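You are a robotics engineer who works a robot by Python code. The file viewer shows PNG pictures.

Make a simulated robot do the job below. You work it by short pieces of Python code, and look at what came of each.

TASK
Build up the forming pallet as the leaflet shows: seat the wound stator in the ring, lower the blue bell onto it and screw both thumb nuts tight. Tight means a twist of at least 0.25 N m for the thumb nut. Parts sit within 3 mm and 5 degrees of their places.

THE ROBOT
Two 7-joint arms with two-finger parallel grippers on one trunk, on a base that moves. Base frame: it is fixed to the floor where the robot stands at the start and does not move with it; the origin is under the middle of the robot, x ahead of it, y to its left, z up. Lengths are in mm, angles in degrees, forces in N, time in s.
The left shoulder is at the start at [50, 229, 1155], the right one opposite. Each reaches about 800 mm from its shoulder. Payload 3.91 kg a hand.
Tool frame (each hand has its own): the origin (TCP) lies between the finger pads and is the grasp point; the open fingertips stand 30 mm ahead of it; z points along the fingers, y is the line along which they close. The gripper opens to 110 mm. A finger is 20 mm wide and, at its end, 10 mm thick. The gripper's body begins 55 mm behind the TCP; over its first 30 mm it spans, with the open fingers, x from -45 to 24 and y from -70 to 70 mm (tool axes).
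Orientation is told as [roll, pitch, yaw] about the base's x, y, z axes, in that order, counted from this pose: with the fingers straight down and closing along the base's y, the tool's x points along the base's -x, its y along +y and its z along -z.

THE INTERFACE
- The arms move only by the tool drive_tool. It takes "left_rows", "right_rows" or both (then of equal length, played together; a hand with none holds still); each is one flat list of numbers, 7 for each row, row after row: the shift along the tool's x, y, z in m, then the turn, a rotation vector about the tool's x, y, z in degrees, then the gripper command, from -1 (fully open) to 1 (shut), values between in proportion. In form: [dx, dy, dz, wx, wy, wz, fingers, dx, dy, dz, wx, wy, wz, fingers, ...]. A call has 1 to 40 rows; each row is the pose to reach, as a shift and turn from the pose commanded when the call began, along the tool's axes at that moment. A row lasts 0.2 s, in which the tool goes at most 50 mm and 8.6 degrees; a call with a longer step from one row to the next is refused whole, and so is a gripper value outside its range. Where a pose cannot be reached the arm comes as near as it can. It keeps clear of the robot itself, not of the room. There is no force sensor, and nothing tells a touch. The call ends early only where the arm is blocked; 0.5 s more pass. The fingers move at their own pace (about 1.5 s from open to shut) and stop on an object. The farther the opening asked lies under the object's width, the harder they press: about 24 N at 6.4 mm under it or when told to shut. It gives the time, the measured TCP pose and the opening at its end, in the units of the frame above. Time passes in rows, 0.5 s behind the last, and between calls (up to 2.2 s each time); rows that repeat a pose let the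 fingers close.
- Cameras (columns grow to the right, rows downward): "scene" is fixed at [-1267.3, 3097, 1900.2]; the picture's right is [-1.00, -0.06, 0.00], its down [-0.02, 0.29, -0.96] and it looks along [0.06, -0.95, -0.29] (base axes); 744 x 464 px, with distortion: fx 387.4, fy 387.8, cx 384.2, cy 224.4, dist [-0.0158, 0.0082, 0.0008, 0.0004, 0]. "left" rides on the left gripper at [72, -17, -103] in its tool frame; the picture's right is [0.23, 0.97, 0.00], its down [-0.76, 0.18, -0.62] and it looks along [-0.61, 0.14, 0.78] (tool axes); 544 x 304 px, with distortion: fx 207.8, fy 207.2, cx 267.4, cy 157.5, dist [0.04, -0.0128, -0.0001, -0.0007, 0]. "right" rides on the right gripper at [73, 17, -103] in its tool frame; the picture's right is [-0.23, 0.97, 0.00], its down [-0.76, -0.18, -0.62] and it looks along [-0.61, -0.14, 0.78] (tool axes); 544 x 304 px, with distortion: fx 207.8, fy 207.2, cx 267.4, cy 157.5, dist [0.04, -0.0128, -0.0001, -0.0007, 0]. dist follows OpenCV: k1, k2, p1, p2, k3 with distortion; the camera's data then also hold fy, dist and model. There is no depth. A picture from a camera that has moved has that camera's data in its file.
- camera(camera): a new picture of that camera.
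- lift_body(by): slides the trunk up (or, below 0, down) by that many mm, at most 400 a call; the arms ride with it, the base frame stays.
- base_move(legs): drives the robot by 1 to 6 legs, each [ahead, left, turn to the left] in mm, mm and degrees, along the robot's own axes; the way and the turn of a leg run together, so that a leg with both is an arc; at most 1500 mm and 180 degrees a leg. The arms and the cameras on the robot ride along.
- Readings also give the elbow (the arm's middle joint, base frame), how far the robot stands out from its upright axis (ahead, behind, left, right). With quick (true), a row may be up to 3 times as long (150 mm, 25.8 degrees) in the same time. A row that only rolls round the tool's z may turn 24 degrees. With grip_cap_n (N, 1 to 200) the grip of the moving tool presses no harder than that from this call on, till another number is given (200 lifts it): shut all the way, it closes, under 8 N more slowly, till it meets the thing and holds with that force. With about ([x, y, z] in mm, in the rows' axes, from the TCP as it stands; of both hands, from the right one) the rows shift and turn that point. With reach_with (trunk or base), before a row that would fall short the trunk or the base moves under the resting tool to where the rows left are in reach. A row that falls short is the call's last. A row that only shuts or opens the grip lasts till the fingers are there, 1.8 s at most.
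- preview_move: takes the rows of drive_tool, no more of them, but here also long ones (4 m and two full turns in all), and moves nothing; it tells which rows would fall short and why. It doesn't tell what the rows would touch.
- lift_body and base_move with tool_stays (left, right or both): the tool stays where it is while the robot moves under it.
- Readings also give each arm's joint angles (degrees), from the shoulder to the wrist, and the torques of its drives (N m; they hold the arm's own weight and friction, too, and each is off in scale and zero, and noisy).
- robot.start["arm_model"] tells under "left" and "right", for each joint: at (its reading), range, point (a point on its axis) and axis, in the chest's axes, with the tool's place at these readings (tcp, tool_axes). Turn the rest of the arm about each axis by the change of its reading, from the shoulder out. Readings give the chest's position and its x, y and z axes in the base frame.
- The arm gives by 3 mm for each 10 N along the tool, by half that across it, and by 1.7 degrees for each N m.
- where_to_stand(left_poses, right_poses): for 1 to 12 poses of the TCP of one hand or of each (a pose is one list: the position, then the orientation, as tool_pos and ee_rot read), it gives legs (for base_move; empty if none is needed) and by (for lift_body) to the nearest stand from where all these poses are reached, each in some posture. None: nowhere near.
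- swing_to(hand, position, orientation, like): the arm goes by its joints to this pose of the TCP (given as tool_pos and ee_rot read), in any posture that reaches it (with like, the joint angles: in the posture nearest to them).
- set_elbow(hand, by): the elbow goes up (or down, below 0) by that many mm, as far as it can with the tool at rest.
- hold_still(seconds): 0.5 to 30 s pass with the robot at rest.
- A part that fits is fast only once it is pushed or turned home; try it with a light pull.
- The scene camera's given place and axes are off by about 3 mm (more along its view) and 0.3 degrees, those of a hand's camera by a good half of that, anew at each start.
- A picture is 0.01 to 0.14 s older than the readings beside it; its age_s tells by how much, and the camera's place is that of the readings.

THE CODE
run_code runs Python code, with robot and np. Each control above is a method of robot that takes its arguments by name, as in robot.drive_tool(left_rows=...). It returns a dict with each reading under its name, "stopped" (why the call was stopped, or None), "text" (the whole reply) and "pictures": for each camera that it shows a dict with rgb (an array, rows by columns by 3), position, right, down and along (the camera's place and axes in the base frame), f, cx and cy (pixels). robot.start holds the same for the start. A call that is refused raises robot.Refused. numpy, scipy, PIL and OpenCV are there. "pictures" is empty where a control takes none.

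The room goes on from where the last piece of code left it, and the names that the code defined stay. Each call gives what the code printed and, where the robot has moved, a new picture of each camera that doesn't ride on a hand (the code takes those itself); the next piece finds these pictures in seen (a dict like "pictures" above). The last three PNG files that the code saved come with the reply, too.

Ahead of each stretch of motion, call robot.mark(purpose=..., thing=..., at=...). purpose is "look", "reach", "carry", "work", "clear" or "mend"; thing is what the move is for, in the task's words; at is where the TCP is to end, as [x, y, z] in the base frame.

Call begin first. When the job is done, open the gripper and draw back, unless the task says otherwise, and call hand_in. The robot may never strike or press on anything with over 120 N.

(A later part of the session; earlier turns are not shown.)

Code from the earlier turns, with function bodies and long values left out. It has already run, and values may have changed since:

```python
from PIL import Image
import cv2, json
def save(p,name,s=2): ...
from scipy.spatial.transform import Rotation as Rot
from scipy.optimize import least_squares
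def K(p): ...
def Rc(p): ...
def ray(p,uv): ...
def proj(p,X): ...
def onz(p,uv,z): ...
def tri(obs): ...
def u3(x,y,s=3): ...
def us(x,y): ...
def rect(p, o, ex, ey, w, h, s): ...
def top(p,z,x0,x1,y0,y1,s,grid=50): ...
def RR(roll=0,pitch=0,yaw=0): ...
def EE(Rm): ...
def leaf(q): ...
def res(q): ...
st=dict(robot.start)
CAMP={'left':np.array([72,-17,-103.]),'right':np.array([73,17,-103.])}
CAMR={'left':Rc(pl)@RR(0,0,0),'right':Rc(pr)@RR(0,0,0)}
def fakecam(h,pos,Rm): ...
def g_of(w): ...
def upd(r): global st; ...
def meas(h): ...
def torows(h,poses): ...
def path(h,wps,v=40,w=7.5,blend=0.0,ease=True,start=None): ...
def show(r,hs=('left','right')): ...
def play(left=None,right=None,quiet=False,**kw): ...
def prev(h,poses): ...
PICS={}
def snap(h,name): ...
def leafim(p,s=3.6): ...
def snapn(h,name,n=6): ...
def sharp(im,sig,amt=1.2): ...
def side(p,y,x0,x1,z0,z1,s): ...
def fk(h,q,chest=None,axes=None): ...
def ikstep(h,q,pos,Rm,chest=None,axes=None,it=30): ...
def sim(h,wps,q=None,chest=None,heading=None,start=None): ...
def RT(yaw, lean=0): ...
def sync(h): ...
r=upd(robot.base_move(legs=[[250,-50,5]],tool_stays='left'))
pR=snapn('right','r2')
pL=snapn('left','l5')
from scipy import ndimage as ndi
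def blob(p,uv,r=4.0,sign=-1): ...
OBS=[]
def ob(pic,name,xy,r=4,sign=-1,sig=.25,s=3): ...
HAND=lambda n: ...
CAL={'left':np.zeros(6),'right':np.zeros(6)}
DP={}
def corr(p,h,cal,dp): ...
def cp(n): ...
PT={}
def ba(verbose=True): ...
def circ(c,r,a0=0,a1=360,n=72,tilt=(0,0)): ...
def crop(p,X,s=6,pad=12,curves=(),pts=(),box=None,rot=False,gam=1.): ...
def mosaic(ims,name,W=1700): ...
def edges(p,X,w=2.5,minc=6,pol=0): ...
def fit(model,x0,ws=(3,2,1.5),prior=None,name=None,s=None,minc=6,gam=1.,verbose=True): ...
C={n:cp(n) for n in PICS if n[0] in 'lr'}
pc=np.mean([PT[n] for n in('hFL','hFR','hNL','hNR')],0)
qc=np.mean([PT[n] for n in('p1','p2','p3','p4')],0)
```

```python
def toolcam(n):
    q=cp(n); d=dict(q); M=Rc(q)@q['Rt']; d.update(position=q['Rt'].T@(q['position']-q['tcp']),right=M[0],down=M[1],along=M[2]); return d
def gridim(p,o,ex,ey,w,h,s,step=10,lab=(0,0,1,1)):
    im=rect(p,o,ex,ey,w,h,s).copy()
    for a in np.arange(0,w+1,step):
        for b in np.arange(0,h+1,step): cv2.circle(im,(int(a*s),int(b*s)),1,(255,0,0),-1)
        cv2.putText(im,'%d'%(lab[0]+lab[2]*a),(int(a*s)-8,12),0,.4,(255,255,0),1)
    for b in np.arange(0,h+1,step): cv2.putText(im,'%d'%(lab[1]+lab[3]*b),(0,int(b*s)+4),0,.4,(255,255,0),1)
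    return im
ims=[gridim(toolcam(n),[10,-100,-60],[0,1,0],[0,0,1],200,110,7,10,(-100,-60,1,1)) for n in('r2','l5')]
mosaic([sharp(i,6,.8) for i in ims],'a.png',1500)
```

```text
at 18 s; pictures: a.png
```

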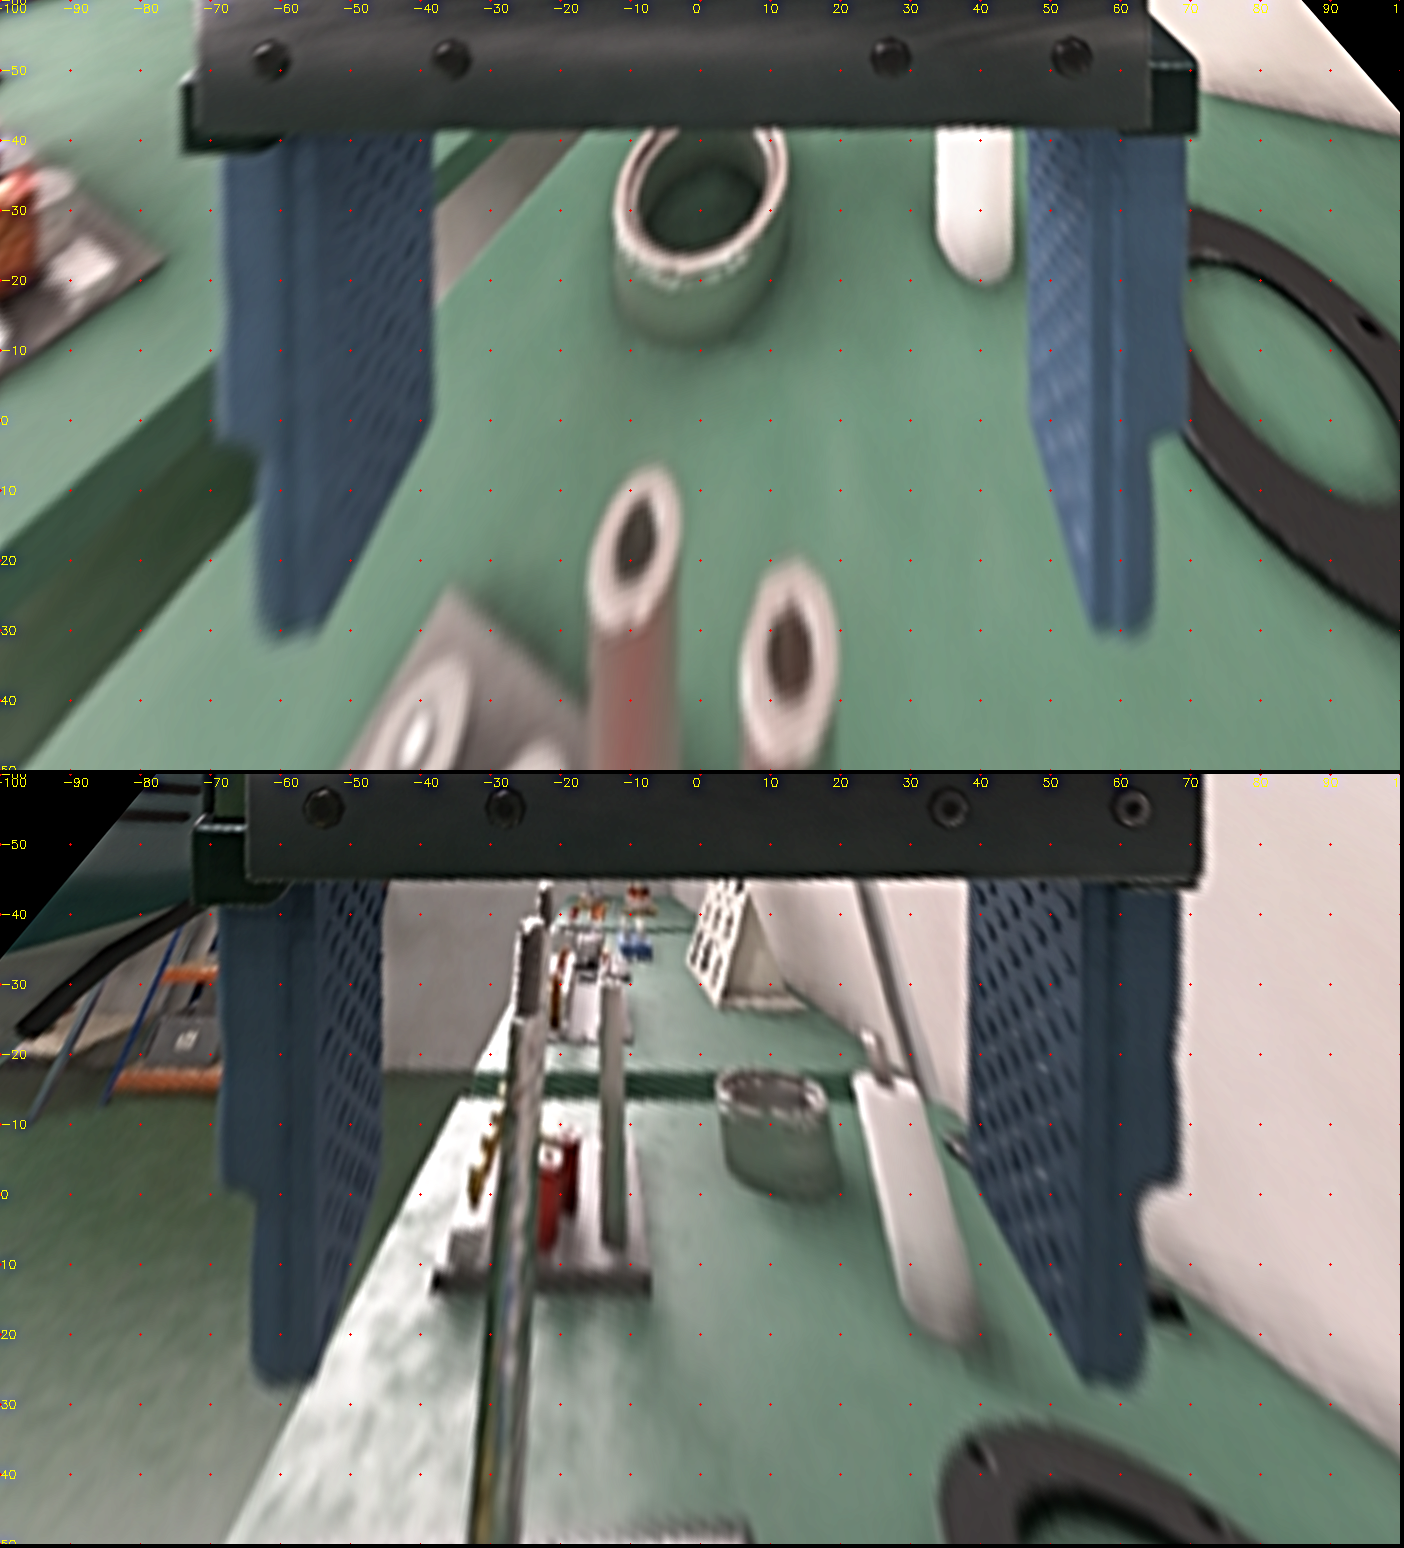

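```python
PAR={}; PRI={}; BLK={}
def par(n,v,sig=None):
    PAR[n]=np.array(v,float).ravel().copy()
    PRI[n]=(PAR[n].copy(),np.ones_like(PAR[n])*(1e3 if sig is None else np.array(sig,float)))
par('left',np.zeros(6),[1.3]*3+[.17]*3); par('right',np.zeros(6),[1.3]*3+[.17]*3)
def regpic(n):
    if 'dp_'+n not in PAR: par('dp_'+n,np.zeros(6),[.45]*3+[.11]*3)
_pc={}
def cp(n):
    if n[0]=='s': return PICS[n]
    regpic(n); h=HAND(n); key=(id(PICS[n]),PAR[h].tobytes(),PAR['dp_'+n].tobytes())
    if _pc.get(n,(None,))[0]!=key:
        if '_f' not in PICS[n]: PICS[n]['_f']=[ndi.spline_filter(PICS[n]['rgb'][...,k].astype(float)) for k in range(3)]
        _pc[n]=(key,corr(PICS[n],h,PAR[h],PAR['dp_'+n]))
    return _pc[n][1]
def T2W(n,X): q=cp(n); return np.atleast_2d(X)@q['Rt'].T+q['tcp']
def W2T(n,X): q=cp(n); return (np.atleast_2d(X)-q['tcp'])@q['Rt']
def addpt(key,pic,deps,fn,uv,sig=.25):
    regpic(pic); BLK[key]=dict(pic=pic,deps=[HAND(pic),'dp_'+pic]+list(deps),fn=fn,uv=np.atleast_2d(uv),sig=sig)
def addedge(key,pic,deps,fn,pol=0,sig=.25,minc=6,neff=5):
    regpic(pic); BLK[key]=dict(pic=pic,deps=[HAND(pic),'dp_'+pic]+list(deps),fn=fn,pol=pol,sig=sig,minc=minc,neff=neff,edge=None)
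def bres(b):
    q=proj(cp(b['pic']),b['fn']())
    if 'uv' in b: return (q-b['uv']).ravel()
    e=b['edge']; return ((q-e[0])*e[1]).sum(1)[e[2]]
COV={}
def solve(ws=(2.5,1.5,1.2),free=None,it=3,verbose=False):
    names=[n for n in PAR if (free is None or n in free) and any(n in b['deps'] for b in BLK.values())]
    off=dict(zip(names,np.cumsum([0]+[len(PAR[n]) for n in names]))); N=sum(len(PAR[n]) for n in names)
    B={k:b for k,b in BLK.items() if any(d in off for d in b['deps'])}
    for w in ws:
        for b in B.values():
            if 'uv' not in b and not b.get('fixed'): b['edge']=edges(cp(b['pic']),b['fn'](),w,b['minc'],b['pol'])
        for _ in range(it):
            H=np.zeros((N,N)); g=np.zeros(N)
            for n in names:
                i=off[n]+np.arange(len(PAR[n])); H[i,i]+=1/PRI[n][1]**2; g[i]+=(PAR[n]-PRI[n][0])/PRI[n][1]**2
            for b in B.values():
                r=bres(b)
                if len(r)==0: continue
                J=[];I=[]
                for n in b['deps']:
                    if n in off:
                        for k in range(len(PAR[n])):
                            PAR[n][k]+=1e-3; J.append((bres(b)-r)/1e-3); PAR[n][k]-=1e-3; I.append(off[n]+k)
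                J=np.array(J).T; W=1/b['sig']**2/(1+(r/(2*b['sig']*max(1,w/1.5)))**2)
                if 'uv' not in b: W=W*min(1,b['neff']/len(r))
                H[np.ix_(I,I)]+=J.T@(J*W[:,None]); g[I]+=J.T@(W*r)
            dx=-np.linalg.solve(H,g)
            for n in names: PAR[n]+=dx[off[n]:off[n]+len(PAR[n])]
    for b in B.values():
        if 'uv' not in b: b['fixed']=True
    sd=np.sqrt(np.diag(np.linalg.inv(H)))
    for n in names: COV[n]=sd[off[n]:off[n]+len(PAR[n])]
    if verbose: rep(B)
def rep(keys):
    print('; '.join('%s n%d %.2f/%.2f'%(k,len(r),np.median(r) if len(r) else 0,np.median(np.abs(r)) if len(r) else 0) for k in keys for r in [bres(BLK[k])]))
def pp(*ns):
    for n in ns: print(n,PAR[n].round(2),'+-',COV.get(n,np.zeros(1)).round(2))
def view(keys,name,s=None,gam=1.,extra={},pad=12):
    pics=[]; 
    for k in keys:
        if BLK[k]['pic'] not in pics: pics.append(BLK[k]['pic'])
    ims=[]
    for n in pics:
        cv=[np.atleast_2d(BLK[k]['fn']()) for k in keys if BLK[k]['pic']==n]+list(extra.get(n,[]))
        ims.append(crop(cp(n),np.vstack(cv),s,pad=pad,curves=cv,gam=gam,pts=[u for k in keys if BLK[k]['pic']==n and 'uv' in BLK[k] for u in BLK[k]['uv']]))
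    mosaic(ims,name)
def keys(s): return [k for k in BLK if s in k]
def line(a,b,n=20): return np.linspace(np.array(a,float),np.array(b,float),n)
def pol2(c,r,a,dz=0): return np.array([c[0]+r*np.cos(np.radians(a)),c[1]+r*np.sin(np.radians(a)),c[2]+dz])
# pallet: x,y,ztop,yaw,hole radius
par('pal',[589.2,-25.6,823.7,5,73.5]); HA=dict(hFL=45,hNL=135,hNR=225,hFR=315)
def hole(n,P='pal'): p=PAR[P]; return pol2(p,PAR['pal'][4],p[3]+HA[n])
for n,pic,uv,sg in OBS:
    if n in HA: addpt('pal_%s_%s'%(n,pic),pic,['pal'],lambda n=n:hole(n),uv,.2)
    elif n in PT and n[0]!='p':
        if n not in PAR: par(n,PT[n])
        addpt('%s_%s'%(n,pic),pic,[n],lambda n=n:PAR[n],uv,sg)
# screws on the gripper body
par('scr',[24,-62,25,46],[2,20,20,20])
for pic,xy in dict(l0=[(314,572),(567,606),(1074,679),(1255,706)],r2=[(366,686),(535,661),(998,593),(1226,561)]).items():
    uv=np.array([blob(PICS[pic],u3(*x),13) for x in xy]); print(uv.round(1).tolist())
    addpt('scr_'+pic,pic,['scr'],lambda pic=pic:T2W(pic,[[PAR['scr'][0],y,PAR['scr'][1]] for y in(-PAR['scr'][3],-PAR['scr'][2],PAR['scr'][2],PAR['scr'][3])]),uv,.5)
# finger edges: far edge of the pad, tip edge of the pad, near tip edge
par('fing',[-10,55,30,10,30],[.7,.3,.5,.7,.7])
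for pic in('l0','r2'):
    for sg in(-1,1):
        addedge('fing_far%d_%s'%(sg,pic),pic,['fing'],lambda pic=pic,sg=sg:T2W(pic,line([PAR['fing'][0],sg*PAR['fing'][1],-20],[PAR['fing'][0],sg*PAR['fing'][1],24])),minc=4)
        addedge('fing_tip%d_%s'%(sg,pic),pic,['fing'],lambda pic=pic,sg=sg:T2W(pic,line([-7,sg*PAR['fing'][1],PAR['fing'][2]],[7,sg*PAR['fing'][1],PAR['fing'][2]],10)),minc=4)
        addedge('fing_end%d_%s'%(sg,pic),pic,['fing'],lambda pic=pic,sg=sg:T2W(pic,line([PAR['fing'][3],sg*57.5,PAR['fing'][4]],[PAR['fing'][3],sg*61.5,PAR['fing'][4]],5)),minc=4,neff=2)
solve(ws=(3.5,2.5,1.5),verbose=True); pp('left','right','pal','scr','fing')
for n in PAR:
    if n.startswith('dp_'): print(n,PAR[n].round(2))
view(keys('fing')+keys('scr'),'a.png',4,gam=.7)
```

```text
[[105.7, 189.5], [189.1, 201.2], [357.9, 223.1], [417.7, 231.3]]
[[123.6, 224.6], [179.4, 215.7], [333.1, 196.8], [408.1, 186.2]]
pal_hNR_l0 n2 0.14/0.18; pal_hNL_l0 n2 -0.01/0.06; pal_hFL_l0 n2 -0.10/0.12; pal_hNL_r0 n2 -0.08/0.08; pal_hNR_r1 n2 0.09/0.09; pal_hNL_r1 n2 -0.05/0.05; pal_hFL_r1 n2 -0.20/0.34; pal_hFR_r1 n2 0.03/0.08; pal_hNL_l4 n2 -0.16/0.16; pal_hFL_l4 n2 0.18/0.18; pal_hNR_l4 n2 0.06/0.06; pal_hFR_l4 n2 -0.07/0.07; pal_hNL_l5 n2 -0.09/0.14; pal_hFL_l5 n2 0.13/0.13; pal_hNR_l5 n2 -0.03/0.04; pal_hFR_l5 n2 -0.00/0.04; nut1_r0 n2 -0.01/0.02; nut2_r0 n2 -0.01/0.05; red1_r0 n2 -0.08/0.08; nut1_r1 n2 -0.01/0.06; nut2_r1 n2 -0.01/0.02; red1_r1 n2 0.07/0.13; red2_r1 n2 -0.01/0.02; nut1_r2 n2 0.02/0.05; nut2_r2 n2 0.01/0.02; red1_r2 n2 -0.00/0.03; red2_r2 n2 0.01/0.01; cNL_l0 n2 0.01/0.06; cNR_l0 n2 -0.22/0.22; rodLt_l0 n2 -0.12/0.29; cNL_r0 n2 -0.04/0.05; cNR_r0 n2 -0.26/0.52; rodLt_r0 n2 0.28/0.33; cNR_r1 n2 0.06/0.06; cFR_r1 n2 0.13/0.28; cFR_r2 n2 0.04/0.21; cFL_l4 n2 -0.02/0.03; cFR_l4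 n2 -0.04/0.06; cNR_l4 n2 0.26/0.26; cFL_l5 n2 0.02/0.03; cFR_l5 n2 -0.17/0.17; cNR_l5 n2 0.34/0.34; scr_l0 n8 -0.15/0.78; scr_r2 n8 -0.28/0.53; fing_far-1_l0 n20 -0.02/0.16; fing_tip-1_l0 n10 0.03/0.04; fing_end-1_l0 n5 -0.00/0.24; fing_far1_l0 n20 -0.17/0.17; fing_tip1_l0 n10 -0.04/0.05; fing_end1_l0 n5 -0.20/0.20; fing_far-1_r2 n19 -0.11/0.11; fing_tip-1_r2 n10 0.04/0.04; fing_end-1_r2 n5 -0.13/0.13; fing_far1_r2 n20 -0.04/0.25; fing_tip1_r2 n10 0.09/0.16; fing_end1_r2 n5 -0.18/0.19
left [-0.8   2.14  2.69 -0.25  0.03 -0.15] +- [0.48 0.21 0.56 0.06 0.09 0.06]
right [ 0.95 -0.07 -1.3   0.1   0.02 -0.04] +- [0.49 0.23 0.58 0.06 0.09 0.06]
pal [589.7  -26.13 822.42   4.92  73.7 ] +- [0.51 0.51 0.83 0.11 0.14]
scr [ 22.62 -62.76  25.2   45.77] +- [0.52 0.52 0.22 0.37]
fing [-9.64 55.31 29.81  9.76 29.88] +- [0.44 0.22 0.44 0.46 0.65]
dp_l0 [ 0.15 -0.21 -0.03 -0.11 -0.05  0.05]
dp_r0 [-0.34 -0.19 -0.02 -0.07  0.13 -0.03]
dp_r1 [ 0.11  0.27 -0.02  0.01 -0.01 -0.02]
dp_l4 [-0.07  0.17 -0.04  0.03  0.02 -0.01]
dp_l5 [-0.   -0.06  0.19 -0.04  0.    0.  ]
dp_r2 [ 0.15  0.03 -0.08  0.01 -0.04 -0.03]
at 18 s; pictures: a.png
```

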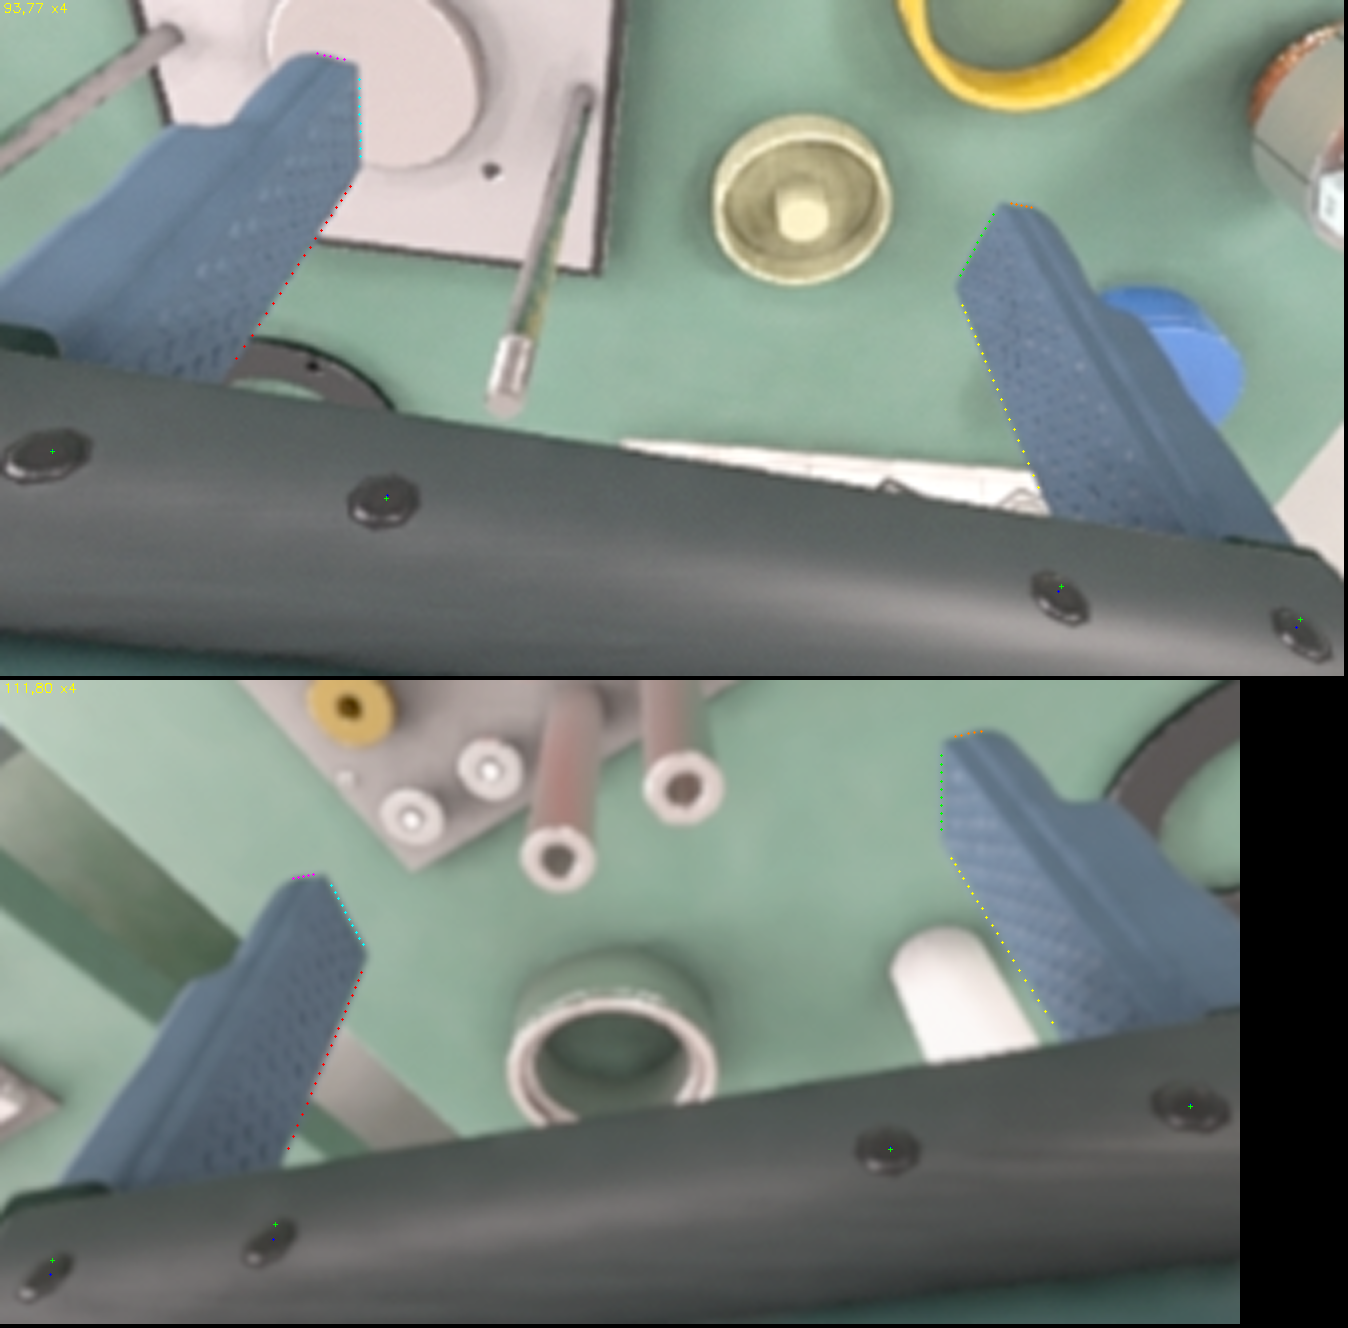

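```python
for pic,xy in dict(l0=[(314,572),(567,606),(1074,679),(1255,706)],r2=[(366,686),(535,661),(998,593),(1226,561)]).items():
    BLK['scr_'+pic]['uv']=np.array([u3(*x) for x in xy]); BLK['scr_'+pic]['sig']=.4
par('body',[21,-52],[1,3])
for pic in('l5','r2'):
    addedge('body_'+pic,pic,['body'],lambda pic=pic:T2W(pic,line([PAR['body'][0],-25,PAR['body'][1]],[PAR['body'][0],30,PAR['body'][1]],30)))
solve(ws=(9,3),free=['body'])
par('plate',[891.4,-98.6,810,49,83,8],[5,5,5,2,2,1])
def az(pic,c): d=cp(pic)['position']-np.array(c[:3]); return np.degrees(np.arctan2(d[1],d[0]))
def cyl(key,pic,P,ri=None,ro=None,h=None,span=70,parts='abcd',skip=None,**kw):
    # P[:3] centre of the top; a: far outer top, b: near inner top, c: near outer bottom, d: far inner bottom, e: near outer top, f: far inner top
    a=az(pic,PAR[P]); V=lambda k:PAR[P][k] if isinstance(k,int) else k
    def mk(tag,r,a0,dz):
        t=np.linspace(a0-span,a0+span,36)
        if skip: t=t[[not any((x-s0)%360<(s1-s0)%360 for s0,s1 in skip) for x in t]]
        if len(t)<3: return
        t=np.radians(t)
        addedge('%s_%s_%s'%(key,tag,pic),pic,[P],lambda:PAR[P][:3]+np.c_[V(r)*np.cos(t),V(r)*np.sin(t),0*t-(V(dz) if dz is not None else 0)],**kw)
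    if 'a' in parts: mk('a',ro,a+180,None)
    if 'b' in parts: mk('b',ri,a,None)
    if 'c' in parts: mk('c',ro,a,h)
    if 'd' in parts: mk('d',ri,a+180,h)
    if 'e' in parts: mk('e',ro,a,None)
    if 'f' in parts: mk('f',ri,a+180,None)
for pic in('l1','l5'): cyl('plate',pic,'plate',3,4,5)
cyl('plate','r2','plate',3,4,5,skip=[(255,345)])
solve(ws=(3,2,1.5),verbose=False); pp('left','right','pal','scr','fing','body','plate'); rep(keys('scr')+keys('plate')+keys('body'))
view(keys('plate'),'a.png',gam=.7)
```

```text
left [-0.54  2.41  2.68 -0.14 -0.02 -0.14] +- [0.46 0.19 0.52 0.05 0.08 0.06]
right [ 0.87  0.04 -1.5   0.13  0.1  -0.03] +- [0.46 0.21 0.54 0.06 0.08 0.06]
pal [589.35 -26.32 822.45   4.91  73.71] +- [0.47 0.46 0.77 0.1  0.13]
scr [ 23.25 -63.63  24.91  45.41] +- [0.48 0.48 0.2  0.34]
fing [-9.55 55.34 29.83  9.83 29.92] +- [0.43 0.21 0.44 0.46 0.65]
body [ 21.06 -53.47] +- [0.92 1.01]
plate [ 893.75 -100.64  807.84   50.12   83.68    8.15] +- [0.98 0.68 1.04 0.28 0.29 0.46]
scr_l0 n8 -0.01/0.11; scr_r2 n8 -0.20/0.24; plate_a_l1 n36 0.00/0.12; plate_b_l1 n34 0.01/0.11; plate_c_l1 n35 -0.01/0.13; plate_d_l1 n34 -0.10/0.11; plate_a_l5 n36 -0.01/0.12; plate_b_l5 n36 -0.05/0.11; plate_c_l5 n36 -0.00/0.11; plate_d_l5 n36 0.01/0.01; plate_a_r2 n27 -0.02/0.14; plate_b_r2 n28 0.02/0.11; plate_c_r2 n25 -0.00/0.22; plate_d_r2 n31 0.13/0.13; body_l5 n29 0.04/0.10; body_r2 n27 -0.11/0.11
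at 18 s; pictures: a.png
```

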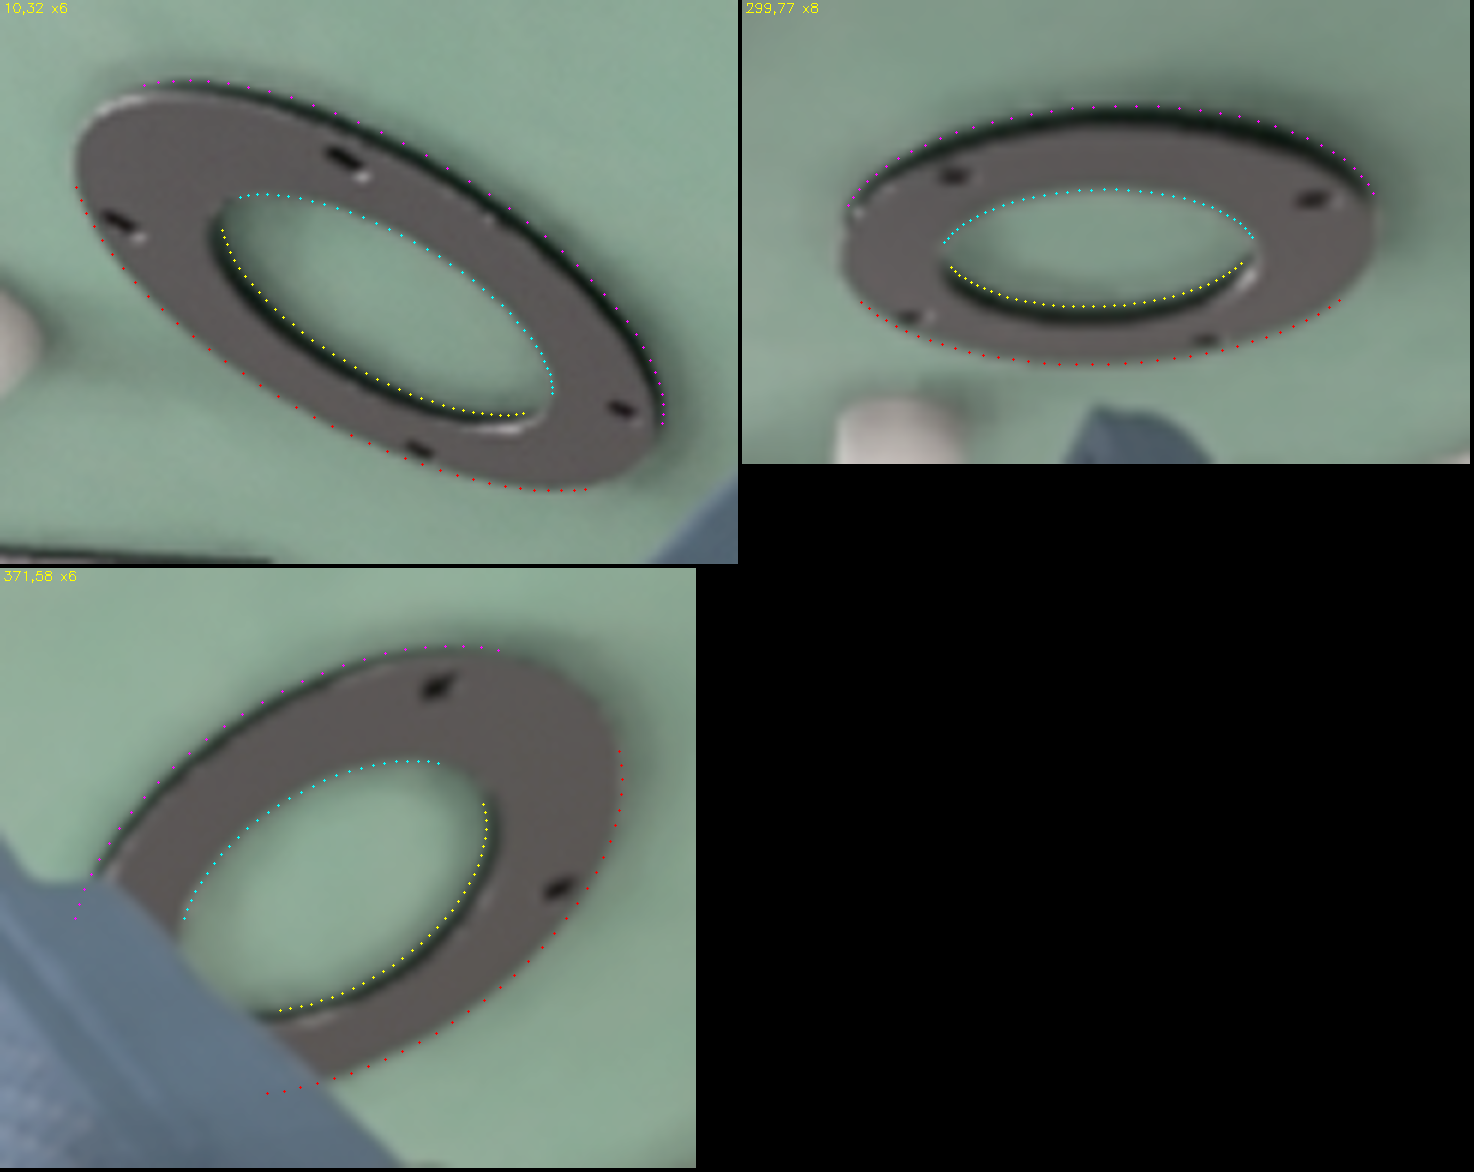

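```python
def T3(*a): 
    X,r=tri([(cp(n),u3(*xy)) for n,xy in a]); return X,np.round(r,1).tolist()
print('steel ring top',T3(('r2',(792,533)),('l5',(859,451))))
print('mandrel base',onz(cp('r2'),u3(1040,462),800),onz(cp('l5'),u3(957,390),800))
print('slv',T3(('r2',(846,320)),('l5',(727,487))))
par('sring',[915,-430,850,50,60,50],[20,20,20,10,10,10])
X=T3(('r2',(792,533)),('l5',(859,451)))[0]
a=crop(cp('r2'),circ(X,62),8,pad=20,curves=[circ(X,60),circ(X,50),circ([X[0],X[1],800],60)])
b=crop(cp('l5'),circ(X,62),10,pad=20,curves=[circ(X,60),circ(X,50),circ([X[0],X[1],800],60)])
c=crop(cp('l5'),None,10,box=(295,115,345,175))
mosaic([a,b,c],'a.png')
mosaic([crop(cp('l0'),None,7,box=(260,20,400,155)),crop(cp('l0'),None,7,box=(400,65,520,160))],'b.png',1900)
Image.fromarray(sharp(side(PICS['s1'],450,380,820,760,1000,3.5),14)).save('c.png')
```

```text
steel ring top (array([ 898.4, -478.5,  844.8]), [[-0.1, -0.2], [0.1, 0.1]])
mandrel base [ 944.56709556 -272.26154823  800.        ] [ 934.26824811 -282.29632156  800.        ]
slv (array([ 692.7, -358.7,  955.6]), [[0.6, 1.4], [-0.5, -0.3]])
at 18 s; pictures: a.png, b.png, c.png
```

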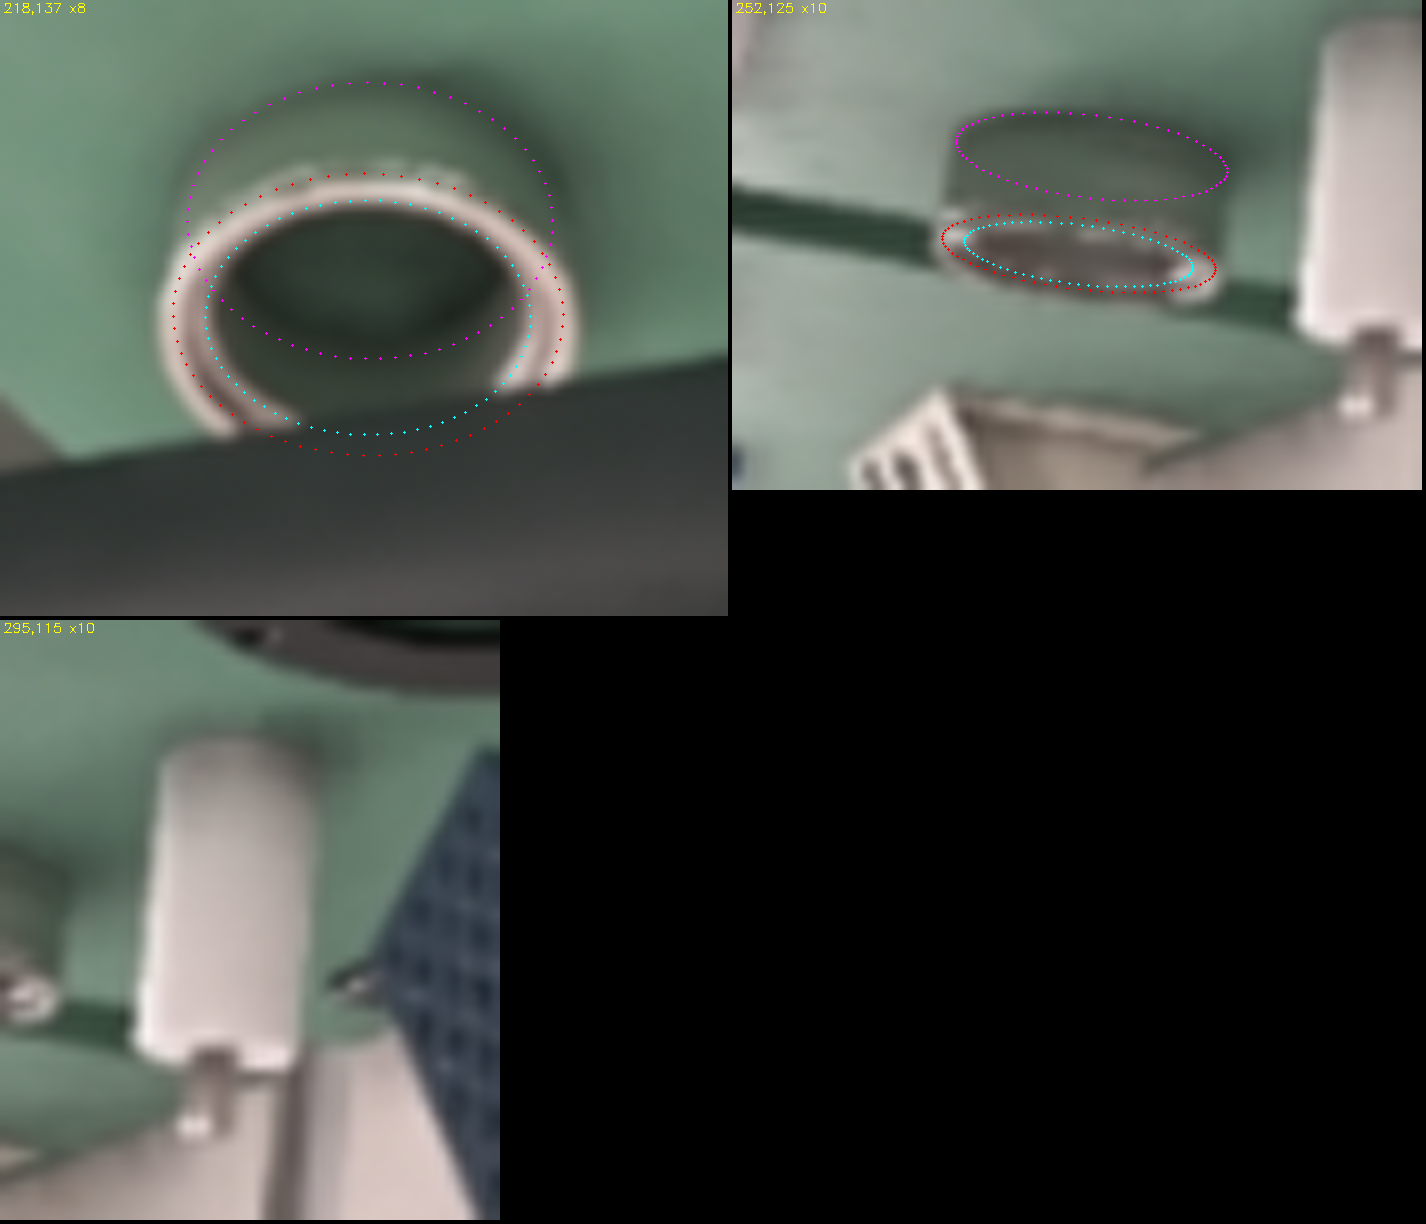

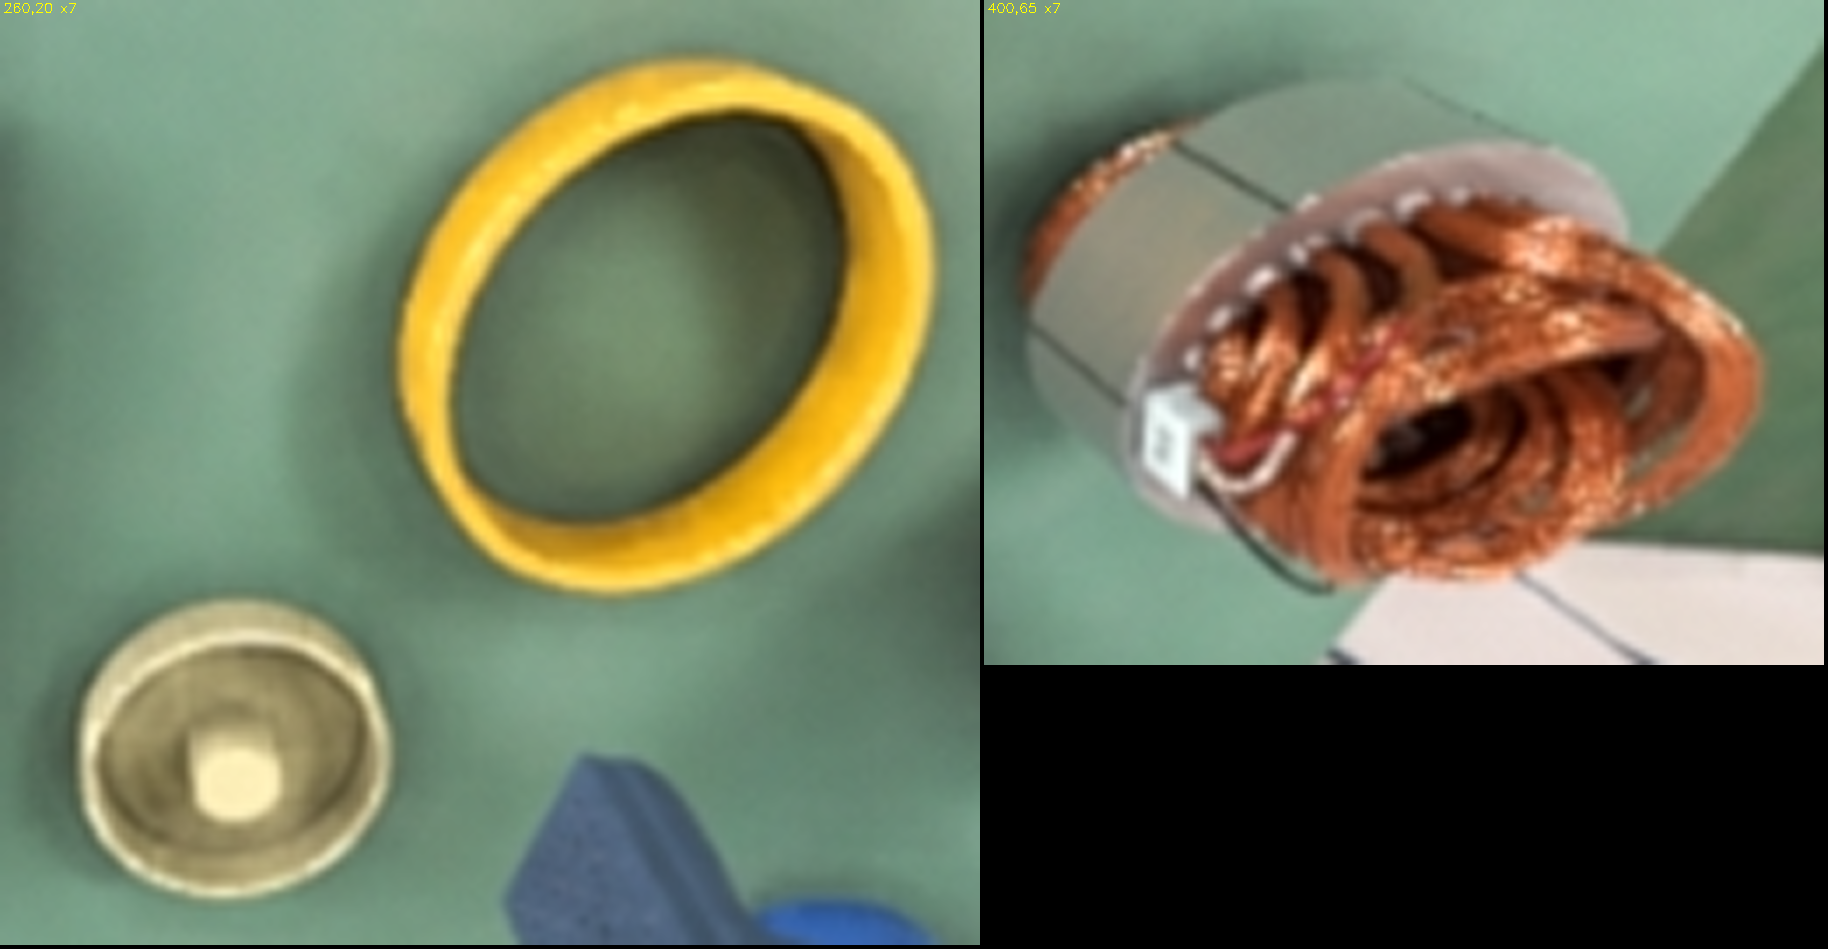

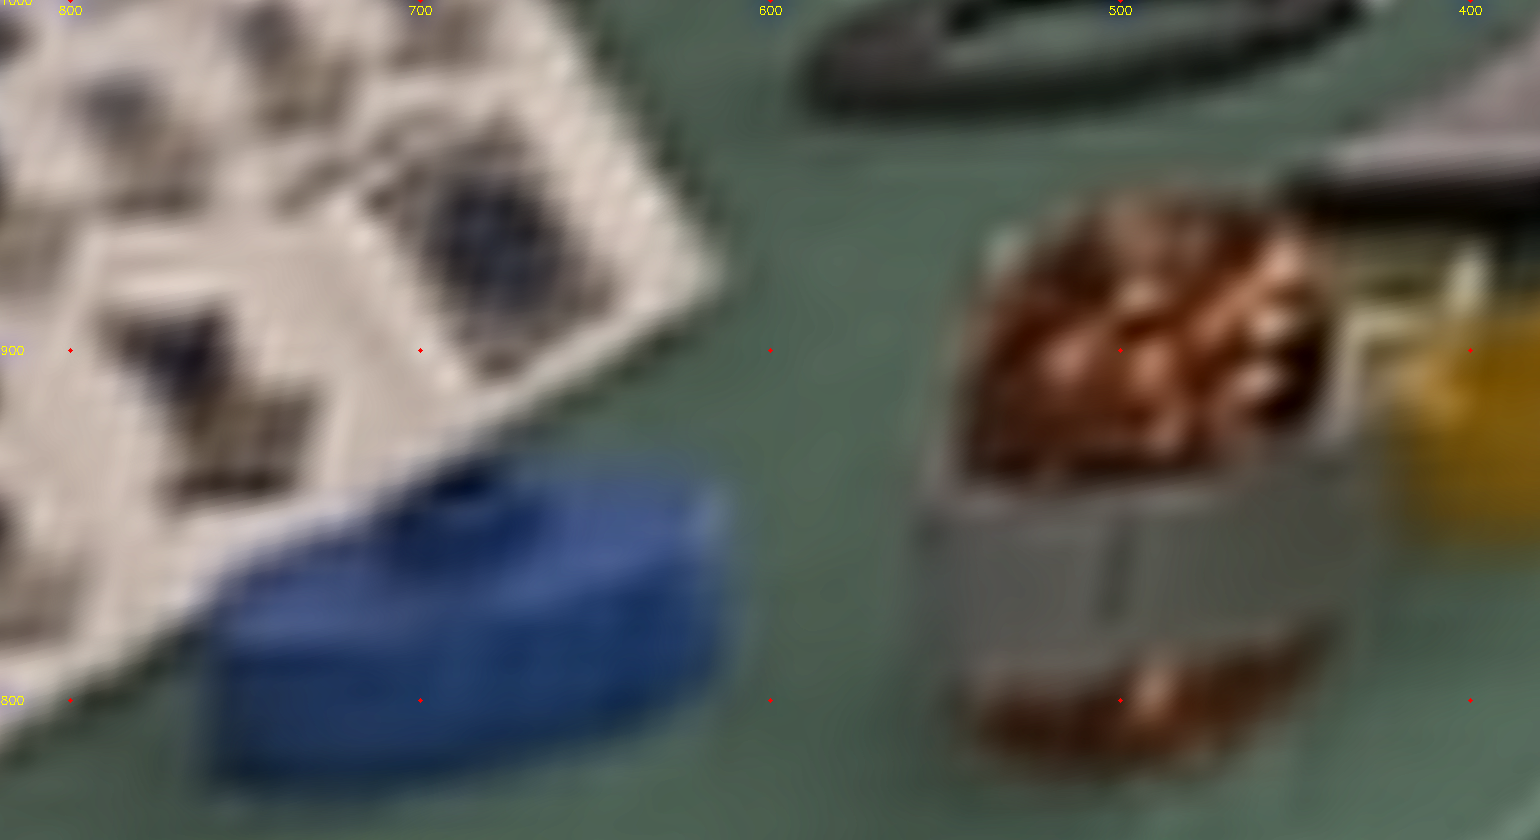

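```python
def RODS():
    p=PAR['pal']; return [pol2(p,99,p[3]+90),pol2(p,99,p[3]-90)]
RODTOP=1050.
def segd(a,b,c,d):
    A=line(a,b,40)[:,None]; B=line(c,d,40)[None]; return np.linalg.norm(A-B,axis=2).min()
def rodclear(P): return [round(segd(P[3],P[5],r,[r[0],r[1],RODTOP])) for r in RODS()]
def elbowq(h,q,by,chest=None,axes=None):
    q=np.array(q,float); t0,Rt0,P,_=fk(h,q,chest,axes); z=P[3][2]+by
    for i in range(200):
        t,Rt,P,A=fk(h,q,chest,axes); J=np.array([np.r_[np.cross(A[i],t-P[i])/300,A[i]] for i in range(7)]).T
        n=np.linalg.svd(J)[2][-1]; dz=fk(h,q+n*.01,chest,axes)[2][3][2]-P[3][2]
        if abs(z-P[3][2])<1: break
        q=ikstep(h,q+n*np.clip((z-P[3][2])/dz*.01,-2,2),t0,Rt0,chest,axes)[0]
    return q
def sim(h,wps,q=None,chest=None,heading=None):
    q=st[h+'_joint angles'] if q is None else q
    axes=None if heading is None else Rot.from_euler('z',heading,degrees=True).as_matrix()
    t,Rt,_,_=fk(h,q,chest,axes); cur=[t,Rt,0]
    for w in wps:
        if np.isscalar(w): q=elbowq(h,q,w,chest,axes); print(' elbow',w,q.round()); continue
        mc=[999,999]
        for p,Rm,_ in path(h,[(w[0],w[1],0)],start=cur,ease=False):
            q,ep,er,P=ikstep(h,q,p,Rm,chest,axes); mc=np.minimum(mc,rodclear(P))
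        cur=[p,Rm,0]
        print(np.round(w[0]),EE(w[1]).round(),'q',q.round(),'err %.0f %.0f'%(ep,er),'elbow',P[3].round(),'rods',mc)
    return q
for cz in(1153,1225,1275):
  for by in (0,70):
    print(cz,by)
    sim('right',[([894,-101,940],RT(5)),([894,-101,833],RT(5)),([800,-70,1110],RT(0)),([589,-26,1110],RT(-15)),by,([589,-26,868],RT(-15))],chest=[307,-33,cz],heading=5)
```

```text
1153 0
[ 894 -101  940] [0. 0. 5.] q [  87.   19.  -89.   63.  -92.   88. -136.] err 0 0 elbow [ 682. -314. 1139.] rods [354 211]
[ 894 -101  833] [0. 0. 5.] q [  78.   16.  -93.   57.  -97.   78. -139.] err 0 0 elbow [ 677. -299. 1087.] rods [339 184]
[ 800  -70 1110] [0. 0. 0.] q [ 102.   22.  -81.   82.  -80.  105. -112.] err 0 0 elbow [ 671. -330. 1219.] rods [328 192]
[ 589  -26 1110] [  0.   0. -15.] q [108.  19. -76. 119. -66.  98. -56.] err 0 0 elbow [ 667. -312. 1249.] rods [269 230]
 elbow 0 [108.  19. -76. 119. -66.  98. -56.]
[589 -26 868] [  0.   0. -15.] q [  84.   18. -104.  123. -104.   80.  -53.] err 0 0 elbow [ 681. -306. 1117.] rods [99 35]
1153 70
[ 894 -101  940] [0. 0. 5.] q [  87.   19.  -89.   63.  -92.   88. -136.] err 0 0 elbow [ 682. -314. 1139.] rods [354 211]
[ 894 -101  833] [0. 0. 5.] q [  78.   16.  -93.   57.  -97.   78. -139.] err 0 0 elbow [ 677. -299. 1087.] rods [339 184]
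[ 800  -70 1110] [0. 0. 0.] q [ 102.   22.  -81.   82.  -80.  105. -112.] err 0 0 elbow [ 671. -330. 1219.] rods [328 192]
[ 589  -26 1110] [  0.   0. -15.] q [108.  19. -76. 119. -66.  98. -56.] err 0 0 elbow [ 667. -312. 1249.] rods [269 230]
 elbow 70 [124.  20. -91. 119. -57.  84. -64.]
[589 -26 868] [  0.   0. -15.] q [ 101.   11. -119.  123.  -95.   61.  -50.] err 0 0 elbow [ 683. -271. 1205.] rods [99 60]
1225 0
[ 894 -101  940] [0. 0. 5.] q [  81.   18.  -92.   60.  -95.   82. -137.] err 0 0 elbow [ 679. -307. 1176.] rods [355 220]
[ 894 -101  833] [0. 0. 5.] q [  71.   12.  -94.   46.  -98.   71. -143.] err 0 0 elbow [ 669. -274. 1122.] rods [329 172]
[ 800  -70 1110] [0. 0. 0.] q [  96.   24.  -84.   87.  -85.   98. -111.] err 0 0 elbow [ 675. -340. 1256.] rods [329 189]
[ 589  -26 1110] [  0.   0. -15.] q [ 98.  19. -82. 124. -77.  95. -54.] err 0 0 elbow [ 679. -311. 1271.] rods [269 241]
 elbow 0 [ 98.  19. -82. 124. -77.  95. -54.]
[589 -26 868] [  0.   0. -15.] q [  74.   17. -109.  116. -115.   76.  -55.] err 0 0 elbow [ 671. -304. 1138.] rods [99 39]
1225 70
[ 894 -101  940] [0. 0. 5.] q [  81.   18.  -92.   60.  -95.   82. -137.] err 0 0 elbow [ 679. -307. 1176.] rods [355 220]
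[ 894 -101  833] [0. 0. 5.] q [  71.   12.  -94.   46.  -98.   71. -143.] err 0 0 elbow [ 669. -274. 1122.] rods [329 172]
[ 800  -70 1110] [0. 0. 0.] q [  96.   24.  -84.   87.  -85.   98. -111.] err 0 0 elbow [ 675. -340. 1256.] rods [329 189]
[ 589  -26 1110] [  0.   0. -15.] q [ 98.  19. -82. 124. -77.  95. -54.] err 0 0 elbow [ 679. -311. 1271.] rods [269 241]
 elbow 70 [113.  19. -95. 124. -70.  81. -58.]
[589 -26 868] [  0.   0. -15.] q [  88.   11. -122.  116. -108.   62.  -49.] err 0 0 elbow [ 686. -270. 1204.] rods [99 61]
1275 0
[ 894 -101  940] [0. 0. 5.] q [  76.   16.  -93.   55.  -97.   77. -139.] err 0 0 elbow [ 676. -296. 1201.] rods [354 224]
[ 894 -101  833] [0. 0. 5.] q [  66.    6.  -94.   33.  -98.   66. -150.] err 0 0 elbow [ 659. -243. 1146.] rods [314 157]
[ 800  -70 1110] [0. 0. 0.] q [  91.   25.  -87.   89.  -89.   93. -111.] err 0 0 elbow [ 675. -343. 1282.] rods [327 185]
[ 589  -26 1110] [  0.   0. -15.] q [ 92.  19. -86. 126. -86.  93. -53.] err 0 0 elbow [ 682. -311. 1285.] rods [269 246]
 elbow 0 [ 92.  19. -86. 126. -86.  93. -53.]
[589 -26 868] [  0.   0. -15.] q [  68.   16. -112.  110. -121.   73.  -57.] err 0 0 elbow [ 660. -302. 1155.] rods [99 42]
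1275 70
[ 894 -101  940] [0. 0. 5.] q [  76.   16.  -93.   55.  -97.   77. -139.] err 0 0 elbow [ 676. -296. 1201.] rods [354 224]
[ 894 -101  833] [0. 0. 5.] q [  66.    6.  -94.   33.  -98.   66. -150.] err 0 0 elbow [ 659. -243. 1146.] rods [314 157]
[ 800  -70 1110] [0. 0. 0.] q [  91.   25.  -87.   89.  -89.   93. -111.] err 0 0 elbow [ 675. -343. 1282.] rods [327 185]
[ 589  -26 1110] [  0.   0. -15.] q [ 92.  19. -86. 126. -86.  93. -53.] err 0 0 elbow [ 682. -311. 1285.] rods [269 246]
 elbow 70 [106.  18. -98. 126. -79.  79. -55.]
[589 -26 868] [  0.   0. -15.] q [  80.   10. -124.  110. -114.   61.  -50.] err 0 0 elbow [ 680. -269. 1210.] rods [99 61]
at 18 s; pictures: none, as the robot has not moved
```

```python
robot.mark(purpose='reach',thing='black base plate',at=[894,-101,834])
r=upd(robot.base_move(legs=[[45,0,0]])); sync('left'); sync('right'); show(r); print(r['robot x, y, heading'],r['chest position'])
snapn('right','r3')
play(right=path('right',[([860,-130,1010],RT(0),g_of(66)),([893.7,-100.6,900],RT(5),g_of(66))],blend=60))
pR=snapn('right','r4'); pL=snapn('left','l6')
save(pR,'a.png',3); save(pL,'b.png',3)
```

```text
t 18.7 stopped None
left [649.1, 229.6, 1049.6] [0.3, -39.7, -81.9] w 110.1 err [0. 0. 0.] q [74.3, 78.0, -63.9, 118.6, 121.2, -73.4, -48.3] tq [6.61, 2.12, 5.96, -1.07, 0.44, 0.4, -0.04] elbow [377.4, 502.4, 1138.5]
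right [685.1, -353.8, 1110.6] [0.2, 0.0, -9.9] w 109.9 err [0. 0. 0.] q [104.7, 75.2, -77.9, 113.8, -75.0, 112.1, -122.9] tq [9.34, -1.76, 5.29, -1.86, 0.08, -0.09, -0.09] elbow [487.4, -542.4, 1181.6]
[294.3, -32.3, 5.2] [294.9, -36.6, 1152.1]
t 21.6 stopped None
right [896.2, -104.4, 901.9] [-0.2, 0.1, 4.7] w 66.2 err [ 2.5 -3.8  1.9] q [83.4, 16.2, -89.8, 55.8, -94.4, 85.3, -140.0] tq [20.22, 0.41, 4.89, 0.32, 0.0, -0.15, -0.06] elbow [666.8, -299.5, 1121.2]
at 22 s; pictures: scene, a.png, b.png
```

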